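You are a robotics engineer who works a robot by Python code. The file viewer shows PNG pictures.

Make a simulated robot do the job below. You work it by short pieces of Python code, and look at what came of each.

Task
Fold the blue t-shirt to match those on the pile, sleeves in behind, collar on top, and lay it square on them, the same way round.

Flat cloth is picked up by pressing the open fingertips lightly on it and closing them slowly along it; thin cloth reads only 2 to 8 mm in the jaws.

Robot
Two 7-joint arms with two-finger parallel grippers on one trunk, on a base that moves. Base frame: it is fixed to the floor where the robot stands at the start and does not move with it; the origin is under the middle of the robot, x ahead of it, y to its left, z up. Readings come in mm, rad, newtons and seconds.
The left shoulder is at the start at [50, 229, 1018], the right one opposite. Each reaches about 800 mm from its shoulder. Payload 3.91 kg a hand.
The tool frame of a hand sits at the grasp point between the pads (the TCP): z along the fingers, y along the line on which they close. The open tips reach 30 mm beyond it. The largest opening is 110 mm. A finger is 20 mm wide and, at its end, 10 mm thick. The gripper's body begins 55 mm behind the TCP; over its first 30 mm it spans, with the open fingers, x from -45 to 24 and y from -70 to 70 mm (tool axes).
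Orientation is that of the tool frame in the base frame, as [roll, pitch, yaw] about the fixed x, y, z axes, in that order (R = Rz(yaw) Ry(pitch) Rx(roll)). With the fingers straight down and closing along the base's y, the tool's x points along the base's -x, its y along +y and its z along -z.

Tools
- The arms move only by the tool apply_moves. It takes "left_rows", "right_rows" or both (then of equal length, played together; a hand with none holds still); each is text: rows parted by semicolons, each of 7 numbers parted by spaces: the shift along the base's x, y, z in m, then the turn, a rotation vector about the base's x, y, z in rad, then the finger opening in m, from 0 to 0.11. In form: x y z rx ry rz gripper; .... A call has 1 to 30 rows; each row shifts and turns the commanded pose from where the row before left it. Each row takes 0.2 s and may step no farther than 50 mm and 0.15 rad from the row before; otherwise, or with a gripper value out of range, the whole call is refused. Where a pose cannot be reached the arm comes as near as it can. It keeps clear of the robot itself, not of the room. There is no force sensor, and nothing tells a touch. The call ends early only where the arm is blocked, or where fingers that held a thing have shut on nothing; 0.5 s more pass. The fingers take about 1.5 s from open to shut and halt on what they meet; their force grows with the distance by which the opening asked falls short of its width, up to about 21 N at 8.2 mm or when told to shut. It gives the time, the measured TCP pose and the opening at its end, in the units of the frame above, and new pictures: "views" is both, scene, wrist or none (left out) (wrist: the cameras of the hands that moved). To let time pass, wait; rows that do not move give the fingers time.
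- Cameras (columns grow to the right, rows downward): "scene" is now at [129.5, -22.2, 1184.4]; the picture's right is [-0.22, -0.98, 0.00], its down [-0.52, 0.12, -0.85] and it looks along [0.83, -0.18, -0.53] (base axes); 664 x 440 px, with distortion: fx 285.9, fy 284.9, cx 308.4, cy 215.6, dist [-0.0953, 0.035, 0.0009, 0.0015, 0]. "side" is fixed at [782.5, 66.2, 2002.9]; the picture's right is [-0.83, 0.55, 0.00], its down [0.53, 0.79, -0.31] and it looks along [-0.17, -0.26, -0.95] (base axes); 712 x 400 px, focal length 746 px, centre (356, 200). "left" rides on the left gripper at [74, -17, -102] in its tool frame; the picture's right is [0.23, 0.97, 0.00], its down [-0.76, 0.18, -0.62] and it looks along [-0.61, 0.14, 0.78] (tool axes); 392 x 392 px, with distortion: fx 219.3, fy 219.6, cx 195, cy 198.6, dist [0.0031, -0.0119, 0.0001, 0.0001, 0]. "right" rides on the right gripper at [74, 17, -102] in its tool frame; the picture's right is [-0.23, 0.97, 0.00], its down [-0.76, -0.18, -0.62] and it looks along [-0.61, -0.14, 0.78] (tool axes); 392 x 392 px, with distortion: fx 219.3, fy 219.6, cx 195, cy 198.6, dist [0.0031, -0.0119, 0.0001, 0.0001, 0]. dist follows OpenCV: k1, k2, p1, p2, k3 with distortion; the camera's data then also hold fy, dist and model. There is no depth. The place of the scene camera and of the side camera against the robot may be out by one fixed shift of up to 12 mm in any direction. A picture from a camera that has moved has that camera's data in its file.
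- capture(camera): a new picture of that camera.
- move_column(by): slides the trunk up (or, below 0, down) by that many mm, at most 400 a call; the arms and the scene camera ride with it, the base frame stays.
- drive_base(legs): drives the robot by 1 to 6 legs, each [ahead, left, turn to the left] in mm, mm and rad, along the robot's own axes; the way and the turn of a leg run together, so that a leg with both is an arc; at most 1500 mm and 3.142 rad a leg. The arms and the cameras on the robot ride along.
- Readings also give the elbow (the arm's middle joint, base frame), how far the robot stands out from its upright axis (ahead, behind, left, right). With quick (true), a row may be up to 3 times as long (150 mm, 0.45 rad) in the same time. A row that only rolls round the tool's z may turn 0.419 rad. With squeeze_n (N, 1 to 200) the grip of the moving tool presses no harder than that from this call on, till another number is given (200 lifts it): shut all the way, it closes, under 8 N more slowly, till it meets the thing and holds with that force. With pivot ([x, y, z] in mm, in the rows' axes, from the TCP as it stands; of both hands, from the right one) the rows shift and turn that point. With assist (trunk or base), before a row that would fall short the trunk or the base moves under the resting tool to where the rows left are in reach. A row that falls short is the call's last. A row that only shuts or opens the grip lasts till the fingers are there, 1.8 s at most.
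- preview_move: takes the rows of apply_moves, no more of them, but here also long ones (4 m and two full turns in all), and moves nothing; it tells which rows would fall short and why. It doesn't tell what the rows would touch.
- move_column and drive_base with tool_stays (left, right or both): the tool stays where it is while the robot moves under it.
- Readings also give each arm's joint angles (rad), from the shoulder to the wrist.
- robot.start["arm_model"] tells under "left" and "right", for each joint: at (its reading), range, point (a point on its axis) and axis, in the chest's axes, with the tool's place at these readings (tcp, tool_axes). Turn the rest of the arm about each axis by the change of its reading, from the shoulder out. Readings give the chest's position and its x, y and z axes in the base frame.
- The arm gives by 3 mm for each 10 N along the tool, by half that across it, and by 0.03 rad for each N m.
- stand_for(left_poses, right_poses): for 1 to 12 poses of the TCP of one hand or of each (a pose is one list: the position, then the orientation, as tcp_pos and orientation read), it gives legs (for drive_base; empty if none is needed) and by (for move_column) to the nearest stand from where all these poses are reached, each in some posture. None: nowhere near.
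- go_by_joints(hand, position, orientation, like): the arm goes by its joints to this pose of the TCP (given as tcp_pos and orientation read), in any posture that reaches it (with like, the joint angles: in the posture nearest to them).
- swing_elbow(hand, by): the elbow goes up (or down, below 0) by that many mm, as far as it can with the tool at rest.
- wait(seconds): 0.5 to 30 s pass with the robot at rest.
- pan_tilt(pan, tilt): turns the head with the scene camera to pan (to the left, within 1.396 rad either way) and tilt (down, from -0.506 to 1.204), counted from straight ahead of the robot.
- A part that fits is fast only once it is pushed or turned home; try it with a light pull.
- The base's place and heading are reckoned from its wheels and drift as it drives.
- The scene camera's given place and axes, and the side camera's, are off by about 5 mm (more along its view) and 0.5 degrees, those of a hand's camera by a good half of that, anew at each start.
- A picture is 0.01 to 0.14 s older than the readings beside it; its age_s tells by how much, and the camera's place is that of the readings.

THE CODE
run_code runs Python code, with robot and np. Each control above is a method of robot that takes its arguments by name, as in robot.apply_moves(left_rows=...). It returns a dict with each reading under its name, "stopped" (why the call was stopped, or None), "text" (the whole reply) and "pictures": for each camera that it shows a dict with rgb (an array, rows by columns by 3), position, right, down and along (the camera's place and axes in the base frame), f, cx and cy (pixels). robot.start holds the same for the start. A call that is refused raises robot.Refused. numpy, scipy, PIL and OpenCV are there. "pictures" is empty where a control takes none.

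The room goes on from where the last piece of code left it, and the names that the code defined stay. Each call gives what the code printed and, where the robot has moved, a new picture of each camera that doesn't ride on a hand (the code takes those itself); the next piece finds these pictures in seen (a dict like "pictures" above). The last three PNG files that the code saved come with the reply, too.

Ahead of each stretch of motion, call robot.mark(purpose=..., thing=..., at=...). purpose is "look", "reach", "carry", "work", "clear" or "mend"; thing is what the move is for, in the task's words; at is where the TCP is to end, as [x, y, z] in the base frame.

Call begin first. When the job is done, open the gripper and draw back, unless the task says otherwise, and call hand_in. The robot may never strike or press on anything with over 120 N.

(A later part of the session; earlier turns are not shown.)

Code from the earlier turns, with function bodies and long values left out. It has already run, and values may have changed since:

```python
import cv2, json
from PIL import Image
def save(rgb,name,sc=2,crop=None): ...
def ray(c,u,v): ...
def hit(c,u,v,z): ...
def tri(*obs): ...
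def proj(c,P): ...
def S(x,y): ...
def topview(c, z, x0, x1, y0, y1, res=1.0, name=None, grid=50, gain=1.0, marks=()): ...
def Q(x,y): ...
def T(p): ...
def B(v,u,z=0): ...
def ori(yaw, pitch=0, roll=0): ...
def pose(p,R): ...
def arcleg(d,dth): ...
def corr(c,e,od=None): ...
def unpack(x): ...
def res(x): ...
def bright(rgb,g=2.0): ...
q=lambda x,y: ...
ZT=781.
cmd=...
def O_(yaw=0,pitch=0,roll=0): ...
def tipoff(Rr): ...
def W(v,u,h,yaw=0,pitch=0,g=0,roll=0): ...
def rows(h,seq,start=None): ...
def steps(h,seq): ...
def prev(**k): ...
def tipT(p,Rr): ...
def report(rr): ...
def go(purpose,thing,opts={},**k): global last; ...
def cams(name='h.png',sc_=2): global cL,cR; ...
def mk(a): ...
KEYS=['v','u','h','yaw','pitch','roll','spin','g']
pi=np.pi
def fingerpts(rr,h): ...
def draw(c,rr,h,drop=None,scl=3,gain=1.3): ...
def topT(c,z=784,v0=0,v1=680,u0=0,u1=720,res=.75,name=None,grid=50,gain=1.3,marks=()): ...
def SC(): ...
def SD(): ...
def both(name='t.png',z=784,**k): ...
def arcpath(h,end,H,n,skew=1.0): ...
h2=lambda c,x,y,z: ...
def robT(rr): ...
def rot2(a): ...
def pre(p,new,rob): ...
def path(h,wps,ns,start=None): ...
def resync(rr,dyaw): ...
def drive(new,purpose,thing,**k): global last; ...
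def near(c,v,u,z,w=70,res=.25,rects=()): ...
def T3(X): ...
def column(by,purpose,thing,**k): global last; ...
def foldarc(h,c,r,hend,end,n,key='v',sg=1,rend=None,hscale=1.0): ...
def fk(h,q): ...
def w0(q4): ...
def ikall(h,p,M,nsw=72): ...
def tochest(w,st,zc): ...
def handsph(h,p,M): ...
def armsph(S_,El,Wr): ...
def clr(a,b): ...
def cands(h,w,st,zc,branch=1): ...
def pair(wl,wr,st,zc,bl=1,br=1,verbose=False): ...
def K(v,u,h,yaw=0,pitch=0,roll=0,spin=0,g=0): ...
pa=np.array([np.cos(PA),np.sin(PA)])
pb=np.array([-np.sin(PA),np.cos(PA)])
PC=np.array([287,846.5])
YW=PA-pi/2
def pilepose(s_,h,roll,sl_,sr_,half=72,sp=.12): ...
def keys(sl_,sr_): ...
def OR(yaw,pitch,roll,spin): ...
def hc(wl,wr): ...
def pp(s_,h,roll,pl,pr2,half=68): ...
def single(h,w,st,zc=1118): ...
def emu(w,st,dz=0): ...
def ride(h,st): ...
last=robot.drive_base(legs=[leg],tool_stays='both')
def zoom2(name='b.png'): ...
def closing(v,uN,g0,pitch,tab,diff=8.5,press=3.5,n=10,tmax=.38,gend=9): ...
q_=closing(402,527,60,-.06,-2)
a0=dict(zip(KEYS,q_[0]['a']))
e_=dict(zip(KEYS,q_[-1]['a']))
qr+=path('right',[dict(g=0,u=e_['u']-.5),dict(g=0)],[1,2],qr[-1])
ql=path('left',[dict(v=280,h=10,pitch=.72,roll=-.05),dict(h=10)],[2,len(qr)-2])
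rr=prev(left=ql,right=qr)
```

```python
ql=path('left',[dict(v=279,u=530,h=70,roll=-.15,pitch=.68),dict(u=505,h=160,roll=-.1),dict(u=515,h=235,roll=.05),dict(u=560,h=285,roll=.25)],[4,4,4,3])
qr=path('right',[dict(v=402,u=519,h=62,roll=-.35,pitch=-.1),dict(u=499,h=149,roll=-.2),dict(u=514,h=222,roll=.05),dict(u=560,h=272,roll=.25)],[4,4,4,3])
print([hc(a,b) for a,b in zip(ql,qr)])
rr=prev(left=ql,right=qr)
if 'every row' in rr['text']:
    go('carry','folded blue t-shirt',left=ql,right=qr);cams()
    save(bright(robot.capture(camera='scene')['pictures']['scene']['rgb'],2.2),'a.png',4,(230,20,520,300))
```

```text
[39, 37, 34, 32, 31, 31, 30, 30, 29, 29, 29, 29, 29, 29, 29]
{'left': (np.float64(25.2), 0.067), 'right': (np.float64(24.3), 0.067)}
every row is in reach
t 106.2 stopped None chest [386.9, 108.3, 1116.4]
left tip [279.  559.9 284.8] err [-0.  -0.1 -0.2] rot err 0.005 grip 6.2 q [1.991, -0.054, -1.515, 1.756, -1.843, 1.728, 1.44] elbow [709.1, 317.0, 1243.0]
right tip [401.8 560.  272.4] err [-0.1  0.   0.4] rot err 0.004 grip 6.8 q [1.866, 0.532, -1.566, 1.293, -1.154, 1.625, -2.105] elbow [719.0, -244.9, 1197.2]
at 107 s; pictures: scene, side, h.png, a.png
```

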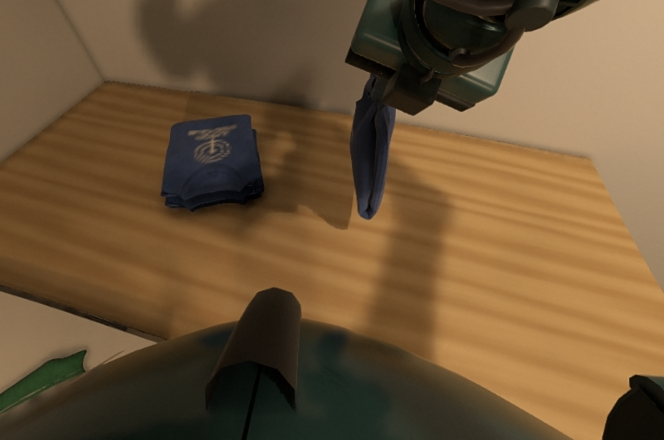

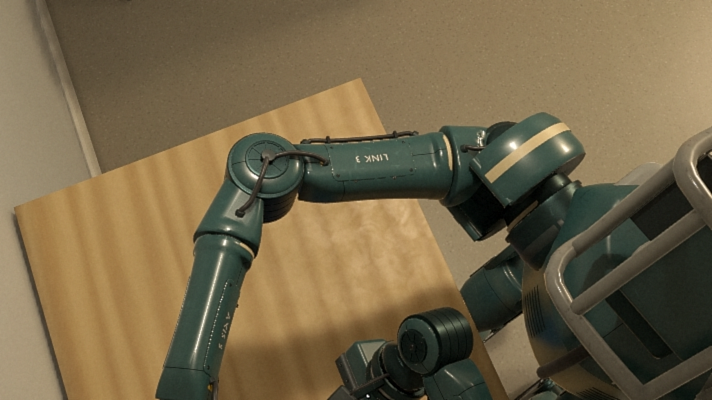

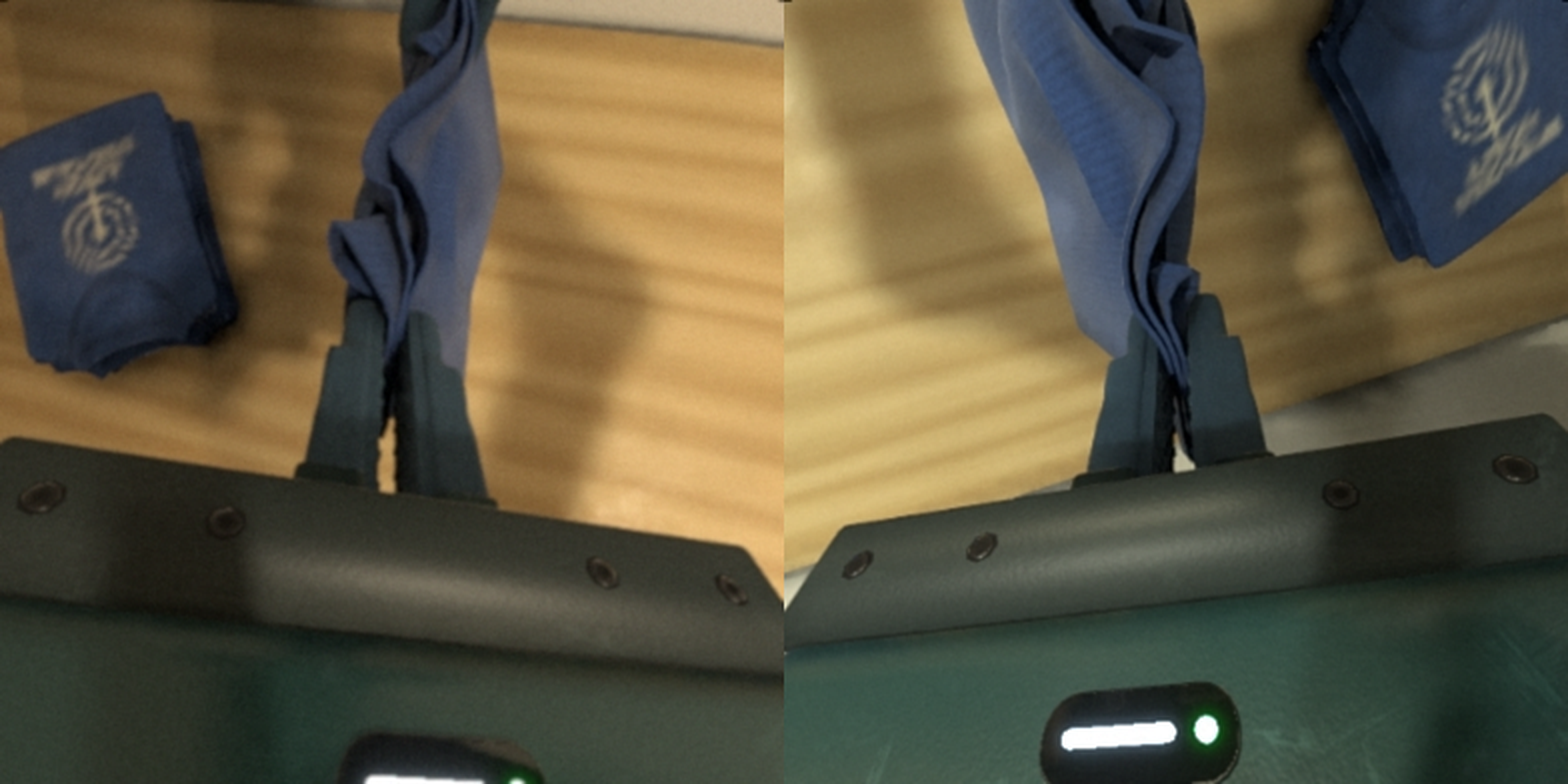

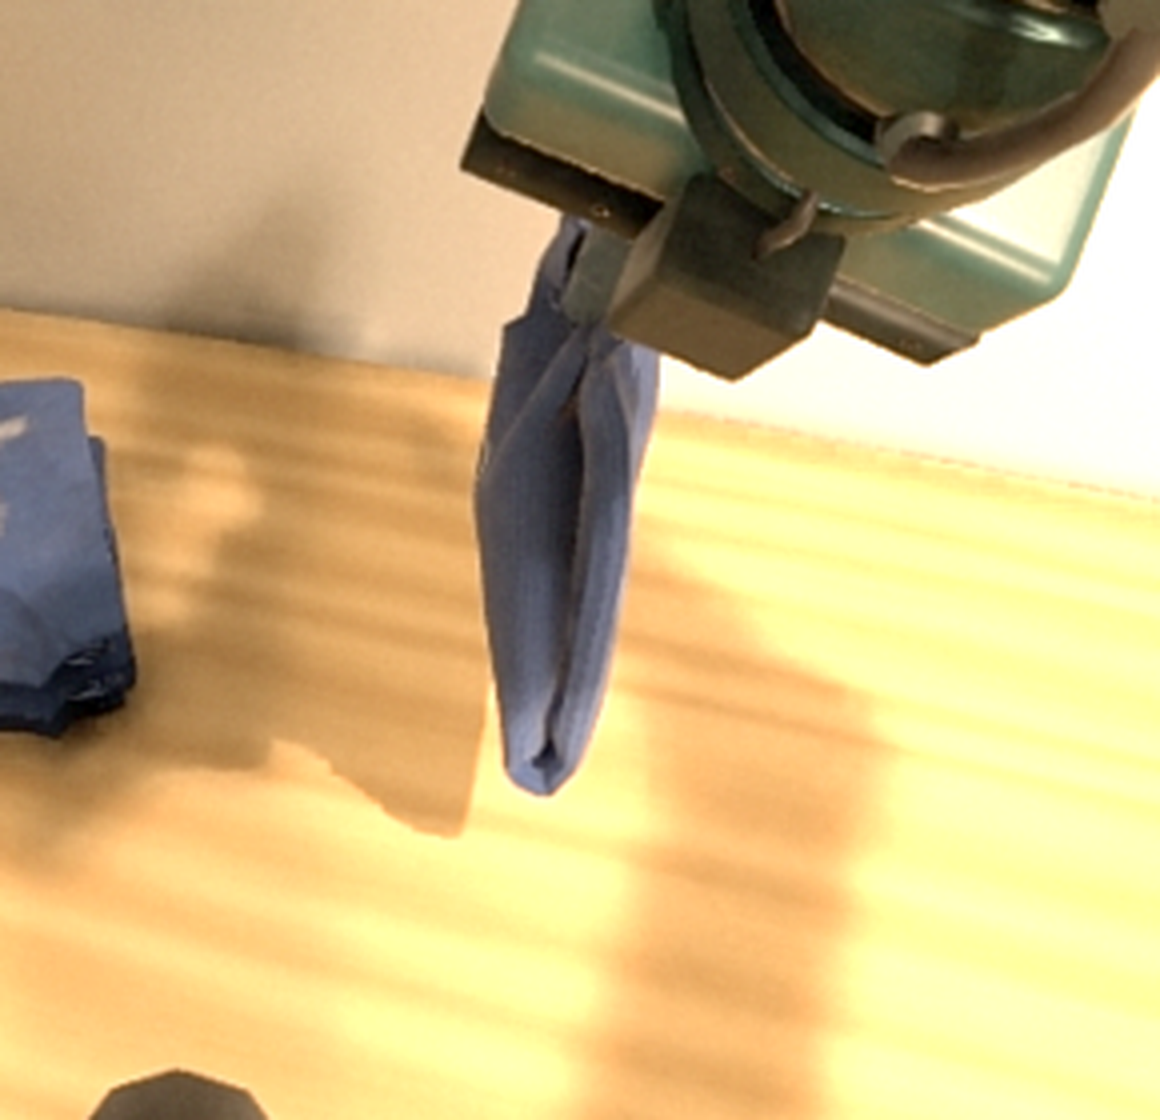

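```python
c5=SC()
Image.fromarray(np.hstack([topT(c_,838,190,560,700,1080,.6,gain=2.0) for c_ in(cL,cR,c5)])).save('a.png')
Image.fromarray(np.hstack([cv2.resize(bright(cL['rgb'],2.)[30:200,0:130],None,fx=5,fy=5,interpolation=cv2.INTER_CUBIC),cv2.resize(bright(cR['rgb'],2.)[0:170,255:392],None,fx=5,fy=5,interpolation=cv2.INTER_CUBIC),cv2.resize(bright(c5['rgb'],2.)[80:250,150:280],None,fx=5,fy=5,interpolation=cv2.INTER_CUBIC)])).save('b.png')
```

```text
at 108 s; pictures: a.png, b.png
```

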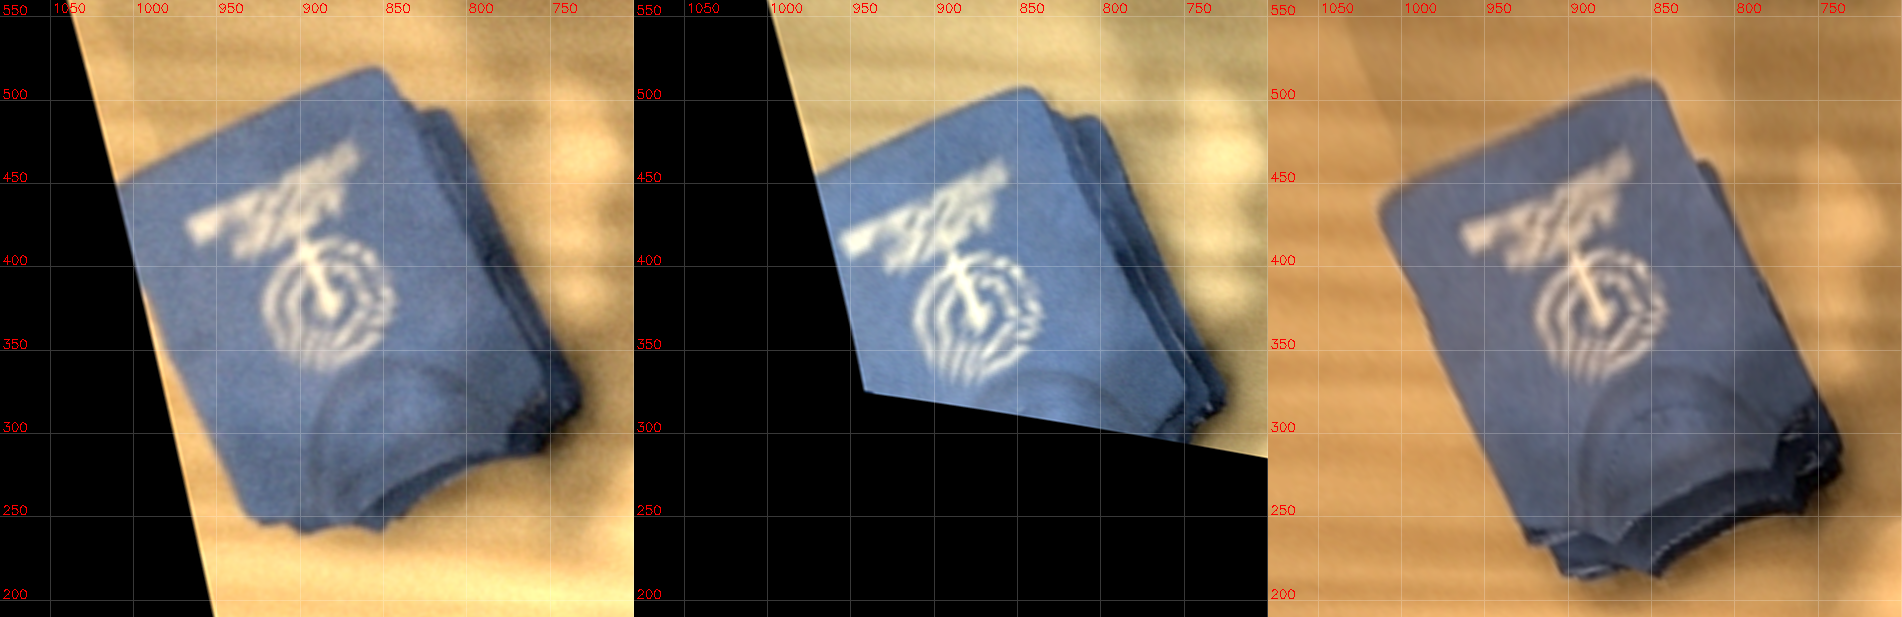

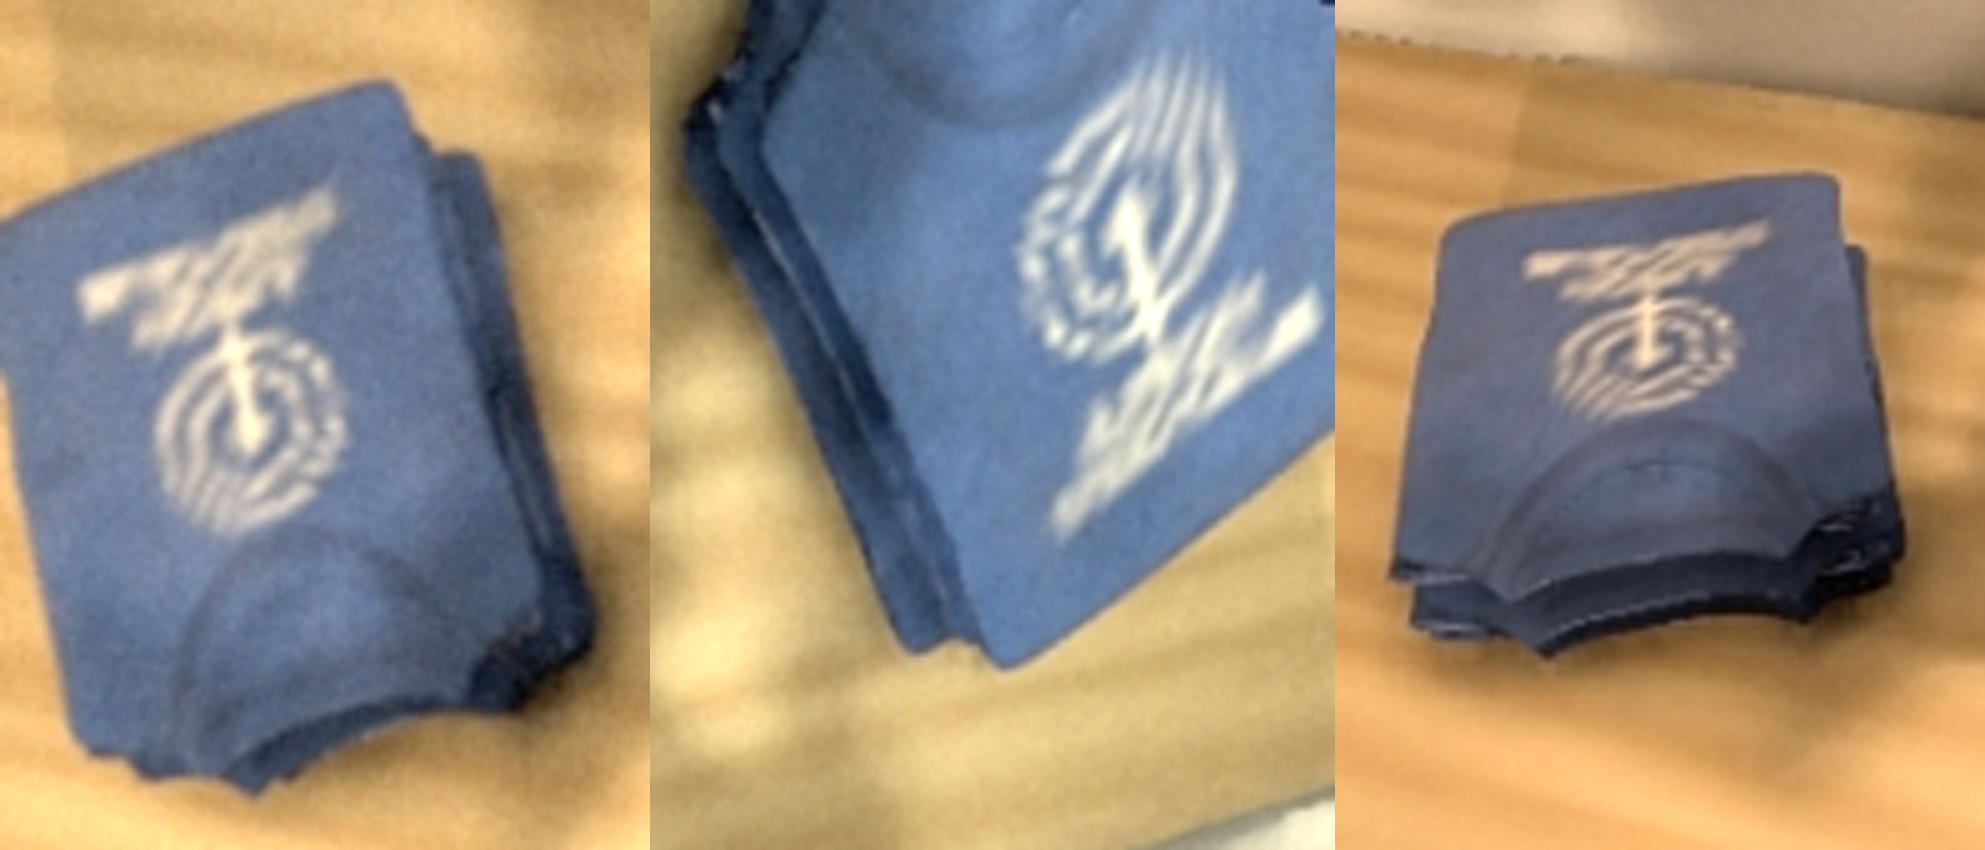

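```python
OL,ORr=69.,61.
def pairpose(C,psi,hl,hr,roll,pl=.66,pr2=-.12,dl=0,dr=0):
    e=np.array([np.cos(psi),np.sin(psi)]);f_=np.array([-np.sin(psi),np.cos(psi)])
    return K(*(C-OL*e+dl*f_),hl,psi,pl,roll,pi),K(*(C+ORr*e+dr*f_),hr,psi,pr2,roll,0)
LAT=-3
C0_=np.array([346.5,560]);C1_=PC+pa*195+pb*LAT;Cm=np.array([370,760]);N=19;ql=[];qr=[]
for i in range(1,N+1):
    t=i/N;t=.25*t+.75*(.5-.5*np.cos(pi*t));C=(1-t)**2*C0_+2*t*(1-t)*Cm+t*t*C1_
    OL,ORr=67.5+1.5*t,55.5+5.5*t;hr=272+14*np.sin(pi*t)-10*t
    a,b=pairpose(C,YW*t,hr+13,hr,.25+.8*t,.68-.02*t,-.1-.02*t);ql.append(a);qr.append(b)
print([hc(a,b) for a,b in zip(ql,qr)])
def laydown(sl0=195,hr0=262):
    # right tip: (s,h); the left has 13 mm more cloth below it
    pts=np.array([[195,262],[188,240],[165,214],[125,177],[85,137],[50,100],[25,73]],float);fr=[0,0,.1,.3,.5,.75,1];o=[]
    for (s_,h_),f_ in zip(pts,fr):
        o.append(pairpose(PC+pa*s_+pb*LAT,YW,h_+13*(1-f_),h_,1.05+.05*f_,dl=-13*f_))
    return o
ld=laydown()
rr=prev(left=ql+[a for a,b in ld[1:]],right=qr+[b for a,b in ld[1:]]);print(steps('left',ql),steps('right',qr))
if 'every row' in rr['text']:
    go('carry','folded blue t-shirt',left=ql,right=qr);cams()
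    save(bright(robot.capture(camera='scene')['pictures']['scene']['rgb'],2.2),'a.png',4,(100,0,380,240))
```

```text
[29, 29, 29, 29, 30, 30, 31, 31, 32, 32, 33, 33, 34, 34, 35, 35, 36, 36, 36]
{'left': (np.float64(60.5), 0.103), 'right': (np.float64(56.9), 0.103)}
every row is in reach
(np.float64(34.5), 0.103) (np.float64(23.3), 0.103)
t 111.8 stopped None chest [387.1, 108.3, 1116.9]
left tip [436.5 988.6 275.2] err [ 0.6 -0.1  0.1] rot err 0.006 grip 6.2 q [1.716, 1.082, -1.684, 1.532, -1.307, 0.426, -1.445] elbow [575.0, 610.9, 1137.9]
right tip [490.7 870.5 262.8] err [-0.2 -0.3  0.7] rot err 0.002 grip 6.6 q [1.796, -0.204, -1.861, 0.887, -2.117, 0.771, -0.342] elbow [737.0, -21.9, 1178.1]
at 113 s; pictures: scene, side, h.png, a.png
```

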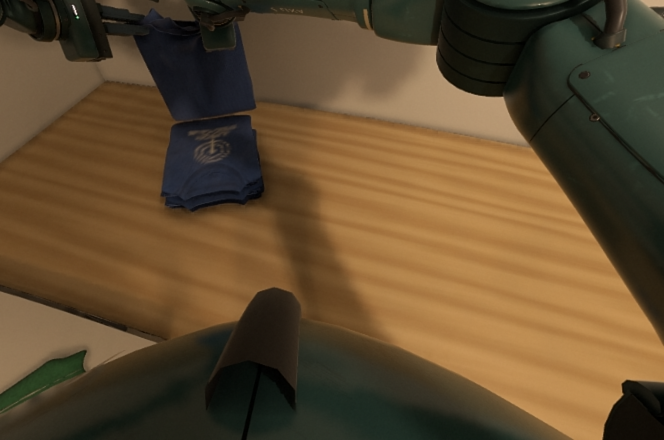

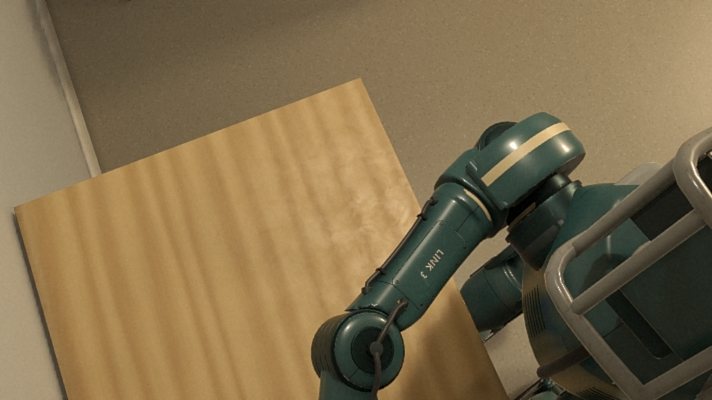

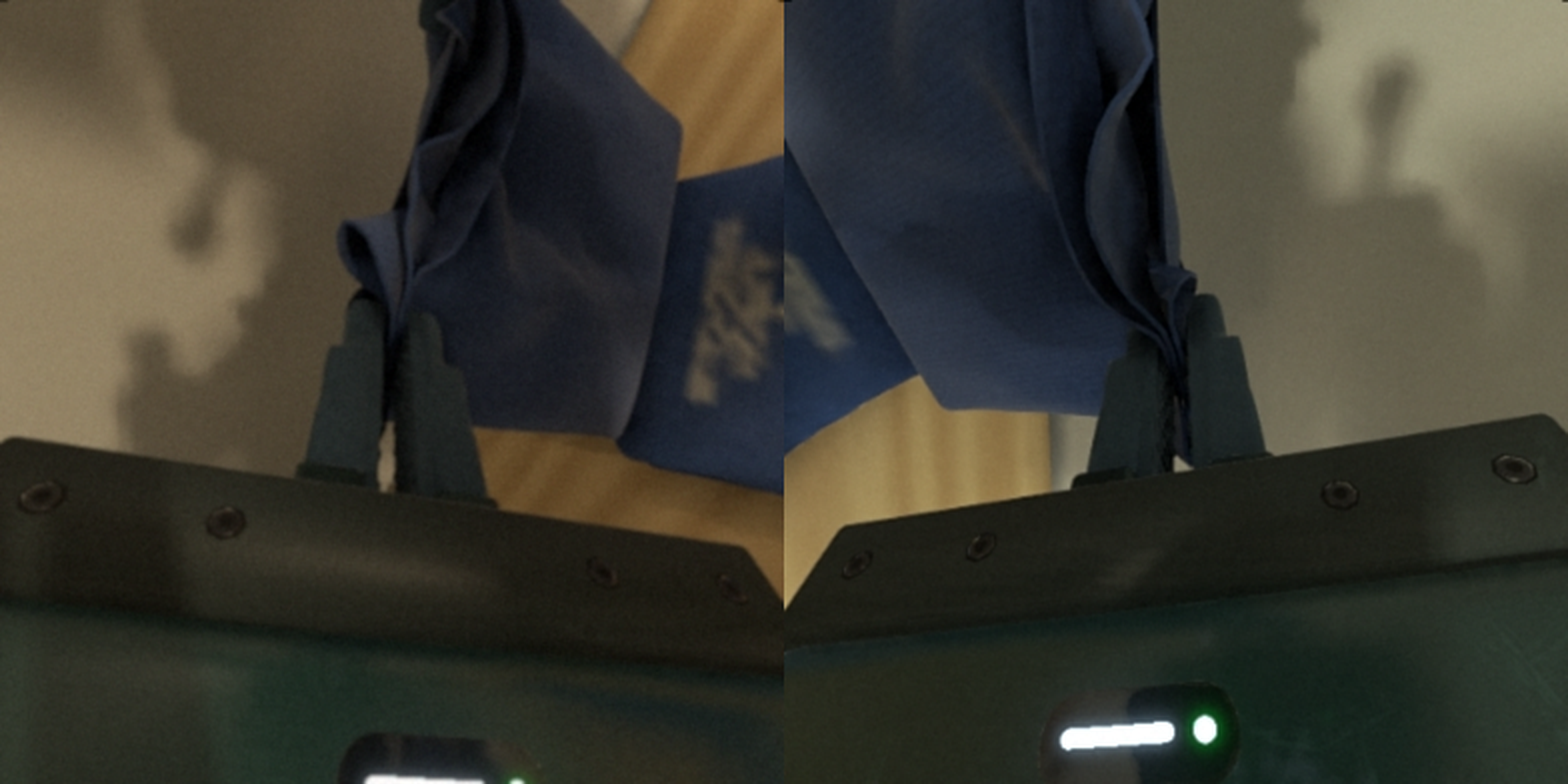

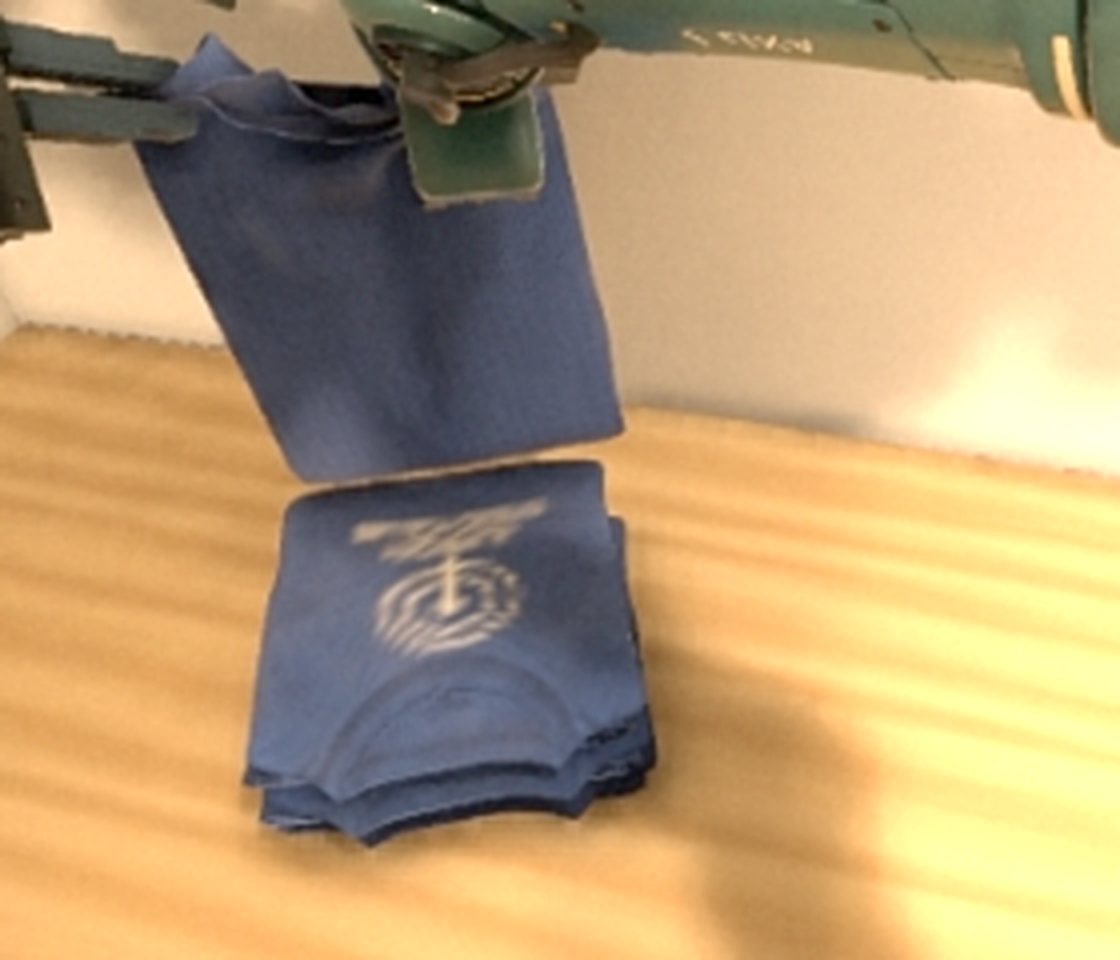

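```python
print(cmd['left']['a'],cmd['right']['a'])
print(PC,pa,pb,LAT,OL,ORr)
cams()
s=SC()
save(s['rgb'],'s.png',3,(100,20,400,260))
```

```text
[435.837 988.727 275.     -1.134   0.66    1.05    3.142   0.   ] [490.778 870.907 262.     -1.134  -0.12    1.05    0.      0.   ]
[287.  846.5] [0.906 0.423] [-0.423  0.906] -3 69.0 61.0
at 113 s; pictures: h.png, s.png
```

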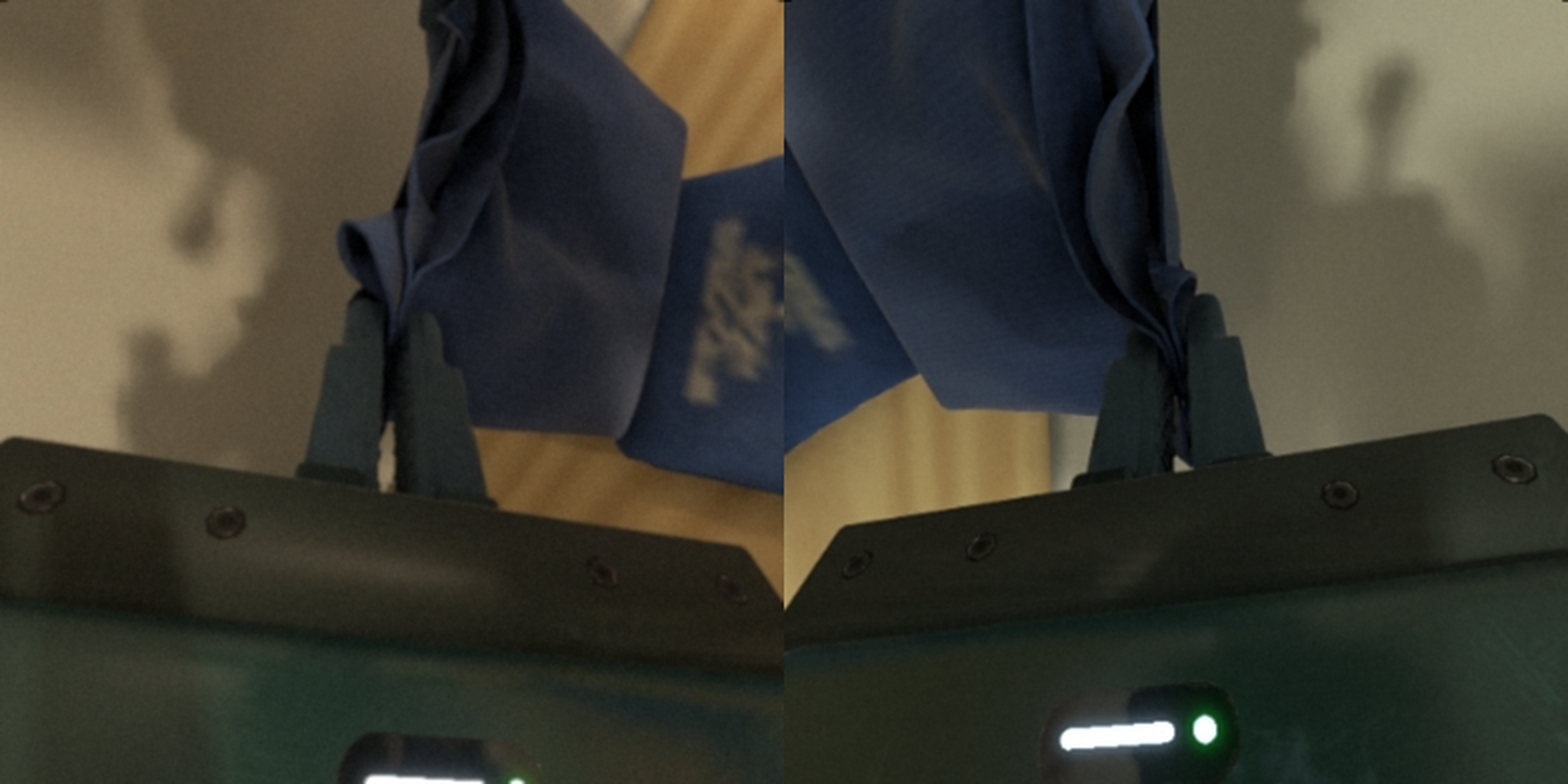

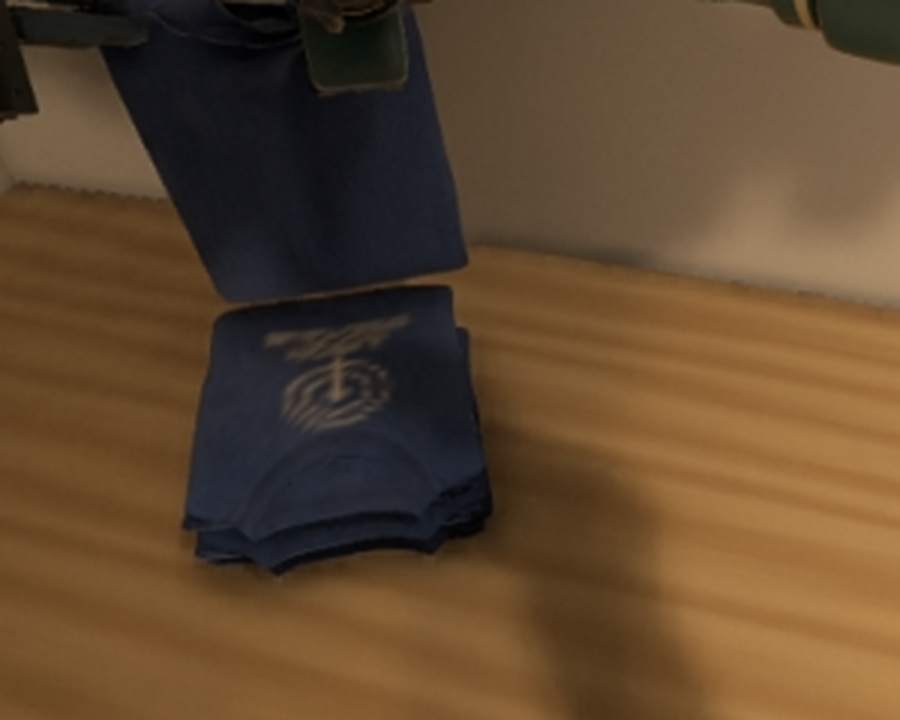

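```python
def SL(X):
    t=T3(X);d=np.array(t[:2])-PC
    return np.round([d@pa,d@pb,t[2]],1)
Lb=tri((s,176,121),(cL,617/2,437/2));Rb=tri((s,255.7,108.3),(cL,684/2,125/2),(cR,160/2,408/2))
for n,x in (('L',Lb),('R',Rb)): print(n,x,T3(x[0]),SL(x[0]))
Rb2=tri((cL,684/2,125/2),(cR,160/2,408/2));print(Rb2,SL(Rb2[0]))
for n,px in (('farL',(216/3+100,316/3+20)),('farR',(451/3+100,287/3+20)),('shL',(184/3+100,520/3+20)),('shR',(487/3+100,470/3+20))):
    print(n,SL(hit(s,*px,838)))
save(cL['rgb'],'a.png',5,(250,30,392,270));save(cR['rgb'],'b.png',5,(0,100,170,260))
```

```text
L (array([1048.5,  442.1,  846.4]), [np.float64(0.1), np.float64(0.1)]) [ 440.6 1004.5   65.4] [206.   78.3  65.4]
R (array([1074.4,  251.7,  869.5]), [np.float64(2.4), np.float64(4.1), np.float64(2.0)]) [502.  822.4  88.5] [ 184.7 -112.7   88.5]
(array([1068.5,  256.4,  882.5]), [np.float64(2.6), np.float64(2.6)]) [ 180.1 -106.7  101.5]
farL [203.2  90.4  57. ]
farR [201.1 -95.9  57. ]
shL [-11.   91.5  57. ]
shR [  -6.2 -104.6   57. ]
at 113 s; pictures: a.png, b.png
```

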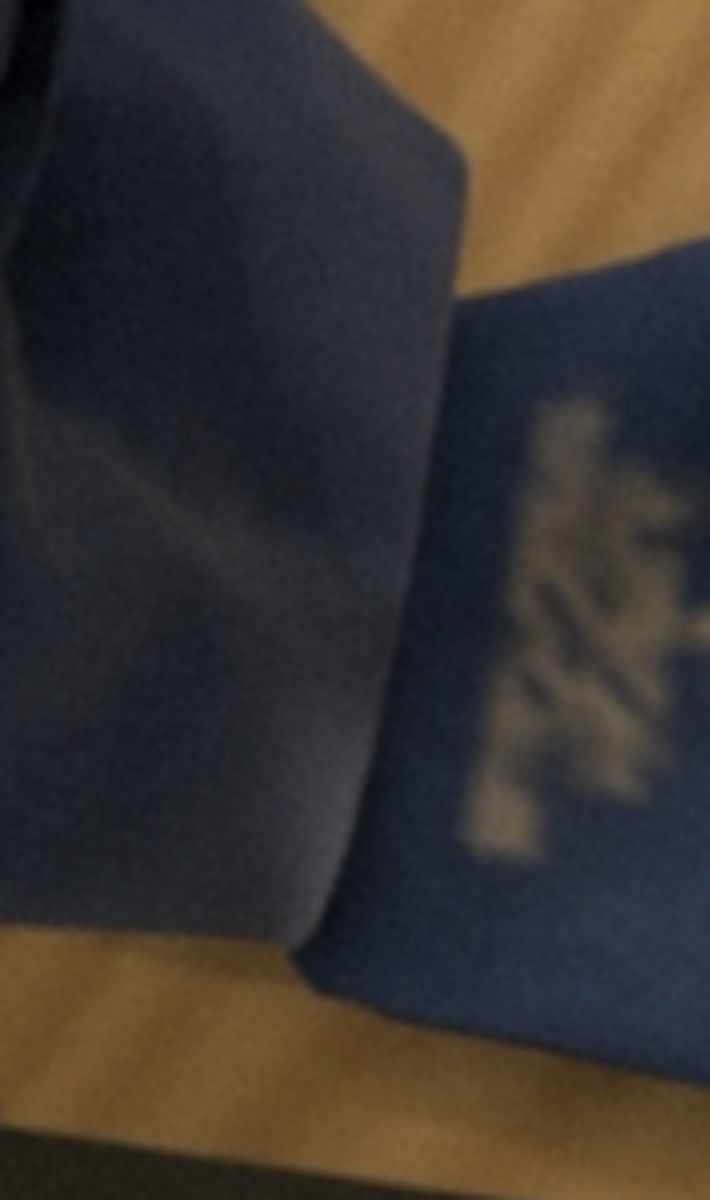

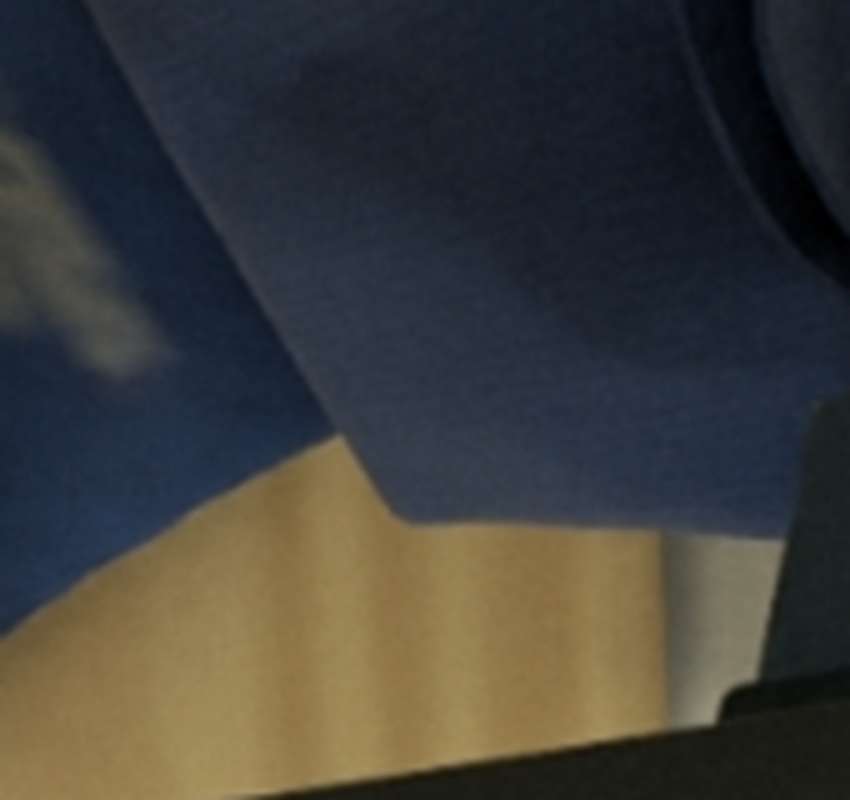

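```python
def SLH(s_,l_,h_):
    q=PC+pa*s_+pb*l_;return B(q[0],q[1],ZT+h_)
def front(c,s_=195,res=.6,gain=1.8):
    hs=np.arange(330,30,-res);ls=np.arange(150,-150,-res)
    H,L=np.meshgrid(hs,ls,indexing='ij')
    p0=SLH(s_,0,0);e1=SLH(s_,1,0)-p0
    P=p0+L[...,None]*e1+H[...,None]*np.array([0,0,1.])
    uv=proj(c,P).astype(np.float32);dd=(P-np.array(c['position']));al=dd@np.array(c['along']);bad=al<.45*np.linalg.norm(dd,axis=-1)
    im=cv2.remap(bright(c['rgb'],gain),uv[...,0],uv[...,1],cv2.INTER_CUBIC);im[bad]=0
    for x in range(50,330,50):
        cv2.line(im,(0,int((330-x)/res)),(im.shape[1],int((330-x)/res)),(200,200,200),1);cv2.putText(im,str(x),(2,int((330-x)/res)-2),0,.42,(255,0,0),1)
    for y in range(-100,150,50):
        cv2.line(im,(int((150-y)/res),0),(int((150-y)/res),im.shape[0]),(200,200,200),1);cv2.putText(im,str(y),(int((150-y)/res)+2,12),0,.42,(255,0,0),1)
    return im
Image.fromarray(np.hstack([front(c) for c in (s,cL,cR)])).save('a.png')
```

```text
at 113 s; pictures: a.png
```

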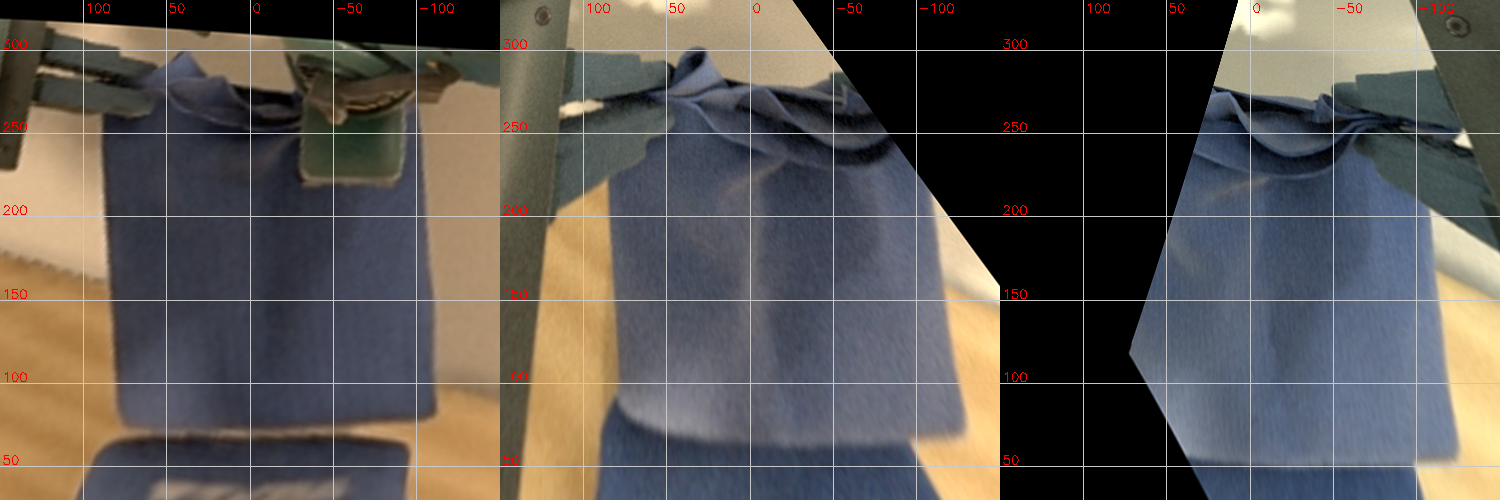

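```python
LAT=1
def PP(s_,hr,dh,dl,dr=0,roll=1.05,lat=None):
    return pairpose(PC+pa*s_+pb*(LAT if lat is None else lat),YW,hr+dh,hr,roll,dl=dl,dr=dr)
def pairpath(pp,ns):
    L=path('left',[dict(zip(KEYS,p[0]['a'])) for p in pp],ns);R=path('right',[dict(zip(KEYS,p[1]['a'])) for p in pp],ns)
    return L,R
pp=[PP(203,252,20,-4,5),PP(201,238,20,-5,4),PP(168,214,18,-5,2)]
L,R=pairpath(pp,[3,2,4])
rr=prev(left=L,right=R);print(hc(L[-1],R[-1]))
if 'every row' in rr['text']:
    go('carry','folded blue t-shirt onto the pile',left=L,right=R)
    cams();s=SC();save(s['rgb'],'s.png',3,(100,20,400,260))
```

```text
{'left': (np.float64(13.4), 0), 'right': (np.float64(13.8), 0)}
every row is in reach
39
t 115.2 stopped None chest [387.0, 108.4, 1116.9]
left tip [405.2 979.  231.9] err [ 0.   0.2 -0.2] rot err 0.005 grip 6.2 q [1.674, 1.175, -1.751, 1.689, -1.47, 0.311, -1.312] elbow [550.0, 624.0, 1128.0]
right tip [466.  863.6 214.4] err [-0.5 -0.3  0.3] rot err 0.002 grip 6.6 q [1.773, -0.166, -1.948, 1.063, -2.272, 0.787, -0.098] elbow [742.1, -34.2, 1170.8]
at 116 s; pictures: scene, side, h.png, s.png
```

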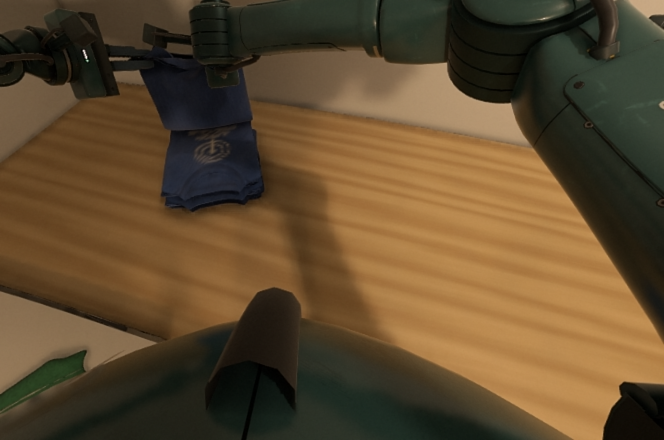

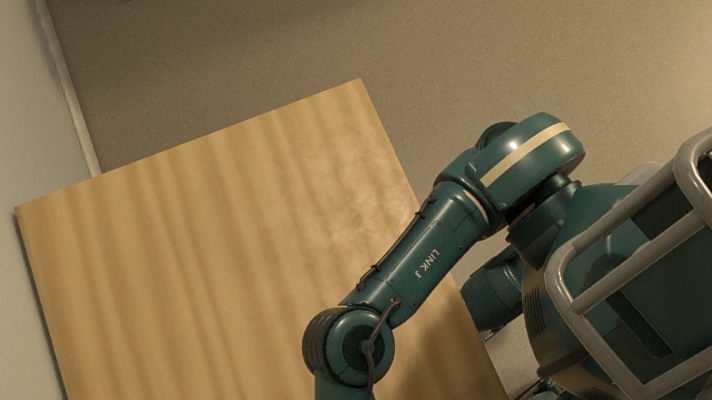

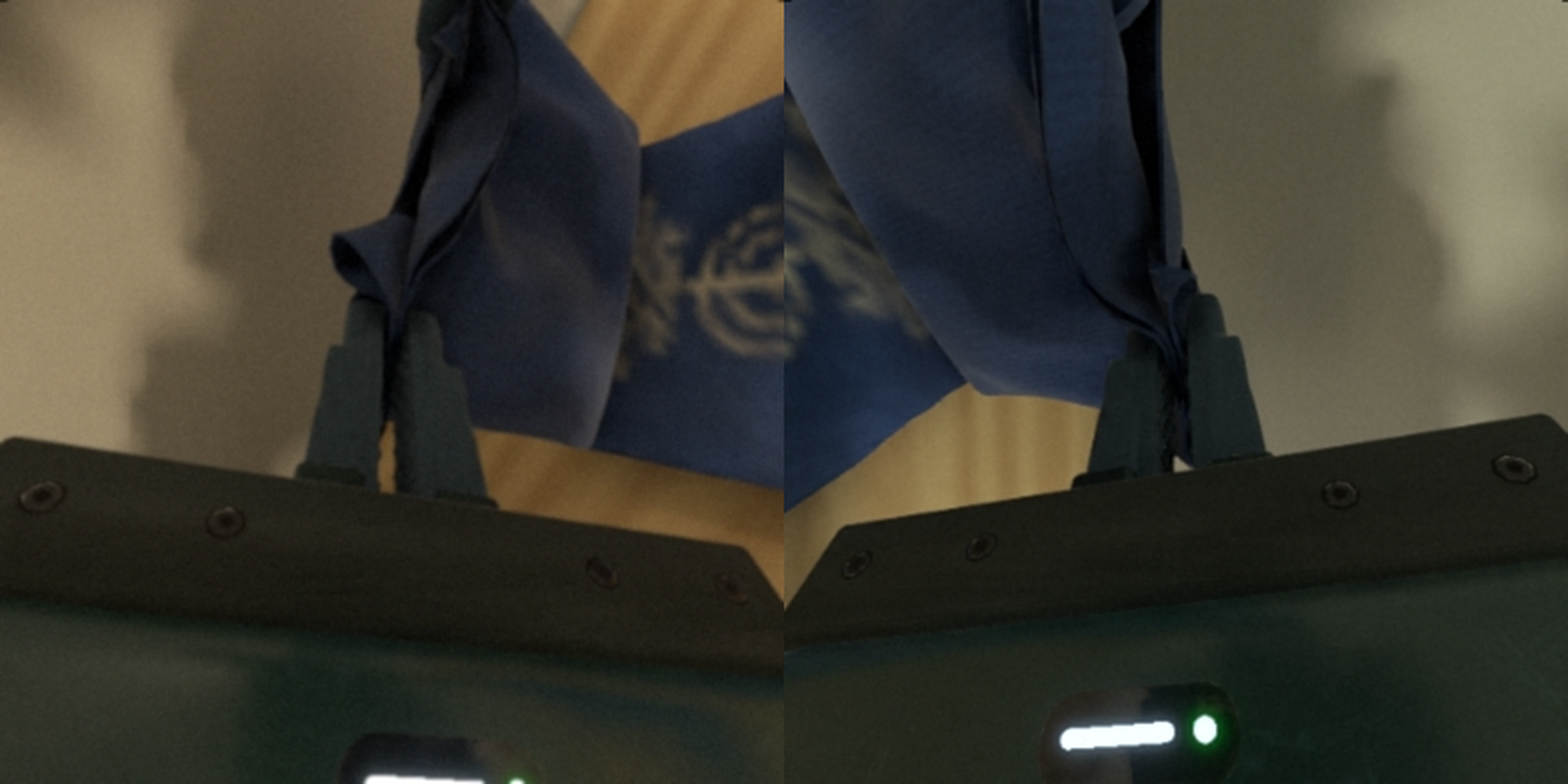

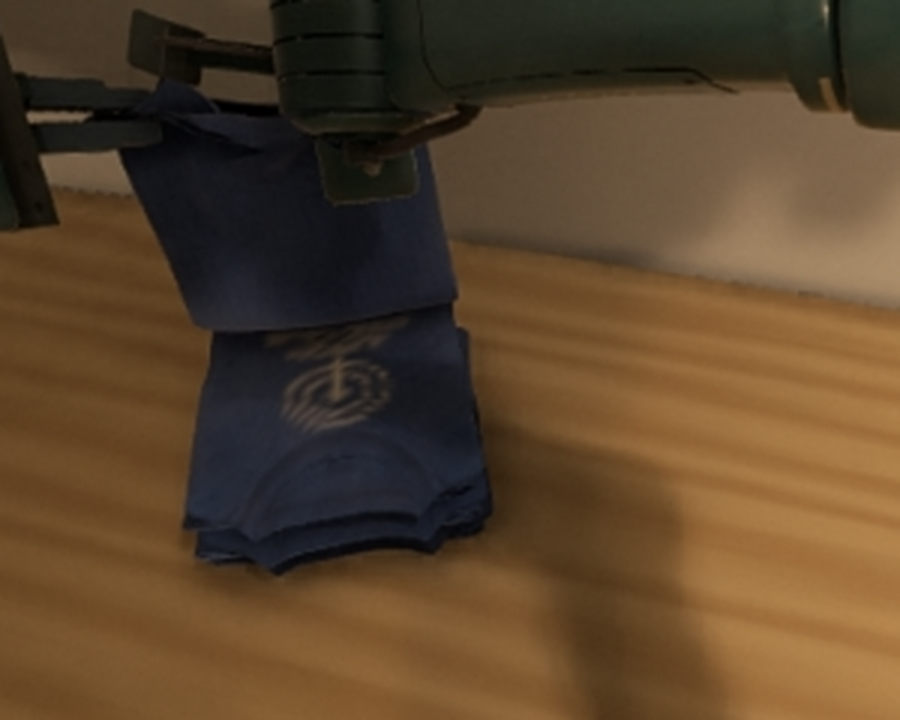

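```python
Lb=tri((s,198/3+100,325/3+20),(cL,592/2,445/2));Rb=tri((s,457/3+100,298/3+20),(cL,640/2,135/2),(cR,198/2,393/2))
for n,x in (('L',Lb),('R',Rb)): print(n,x,SL(x[0]))
def plan(c,h_=57,res=.6,gain=1.8,s0=-90,s1=270):
    ss=np.arange(s1,s0,-res);ls=np.arange(150,-150,-res)
    S_,L_=np.meshgrid(ss,ls,indexing='ij')
    p0=SLH(0,0,h_);e1=SLH(0,1,h_)-p0;e2=SLH(1,0,h_)-p0
    P=p0+L_[...,None]*e1+S_[...,None]*e2
    uv=proj(c,P).astype(np.float32);dd=(P-np.array(c['position']));al=dd@np.array(c['along']);bad=al<.45*np.linalg.norm(dd,axis=-1)
    im=cv2.remap(bright(c['rgb'],gain),uv[...,0],uv[...,1],cv2.INTER_CUBIC);im[bad]=0
    ov=im.copy()
    for x in range(-50,s1,50): cv2.line(ov,(0,int((s1-x)/res)),(im.shape[1],int((s1-x)/res)),(255,255,255),1)
    for y in range(-100,150,50): cv2.line(ov,(int((150-y)/res),0),(int((150-y)/res),im.shape[0]),(255,255,255),1)
    im=cv2.addWeighted(im,.7,ov,.3,0)
    for x in range(-50,s1,50): cv2.putText(im,str(x),(2,int((s1-x)/res)-2),0,.42,(255,0,0),1)
    for y in range(-100,150,50): cv2.putText(im,str(y),(int((150-y)/res)+2,12),0,.42,(255,0,0),1)
    return im
Image.fromarray(np.vstack([np.hstack([plan(c) for c in (c5,s)]),np.hstack([plan(c) for c in (cL,cR)])])).save('a.png')
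Image.fromarray(np.hstack([cv2.resize(bright(cL['rgb'],2)[20:260,200:392],None,fx=4,fy=4,interpolation=cv2.INTER_CUBIC),cv2.resize(bright(cR['rgb'],2)[20:260,0:192],None,fx=4,fy=4,interpolation=cv2.INTER_CUBIC)])).save('b.png')
```

```text
L (array([999.5, 441.9, 863.5]), [np.float64(0.4), np.float64(0.4)]) [158.4  90.   82.5]
R (array([1057.3,  260.3,  848.6]), [np.float64(0.4), np.float64(1.2), np.float64(1.5)]) [ 170.2 -100.2   67.6]
at 116 s; pictures: a.png, b.png
```

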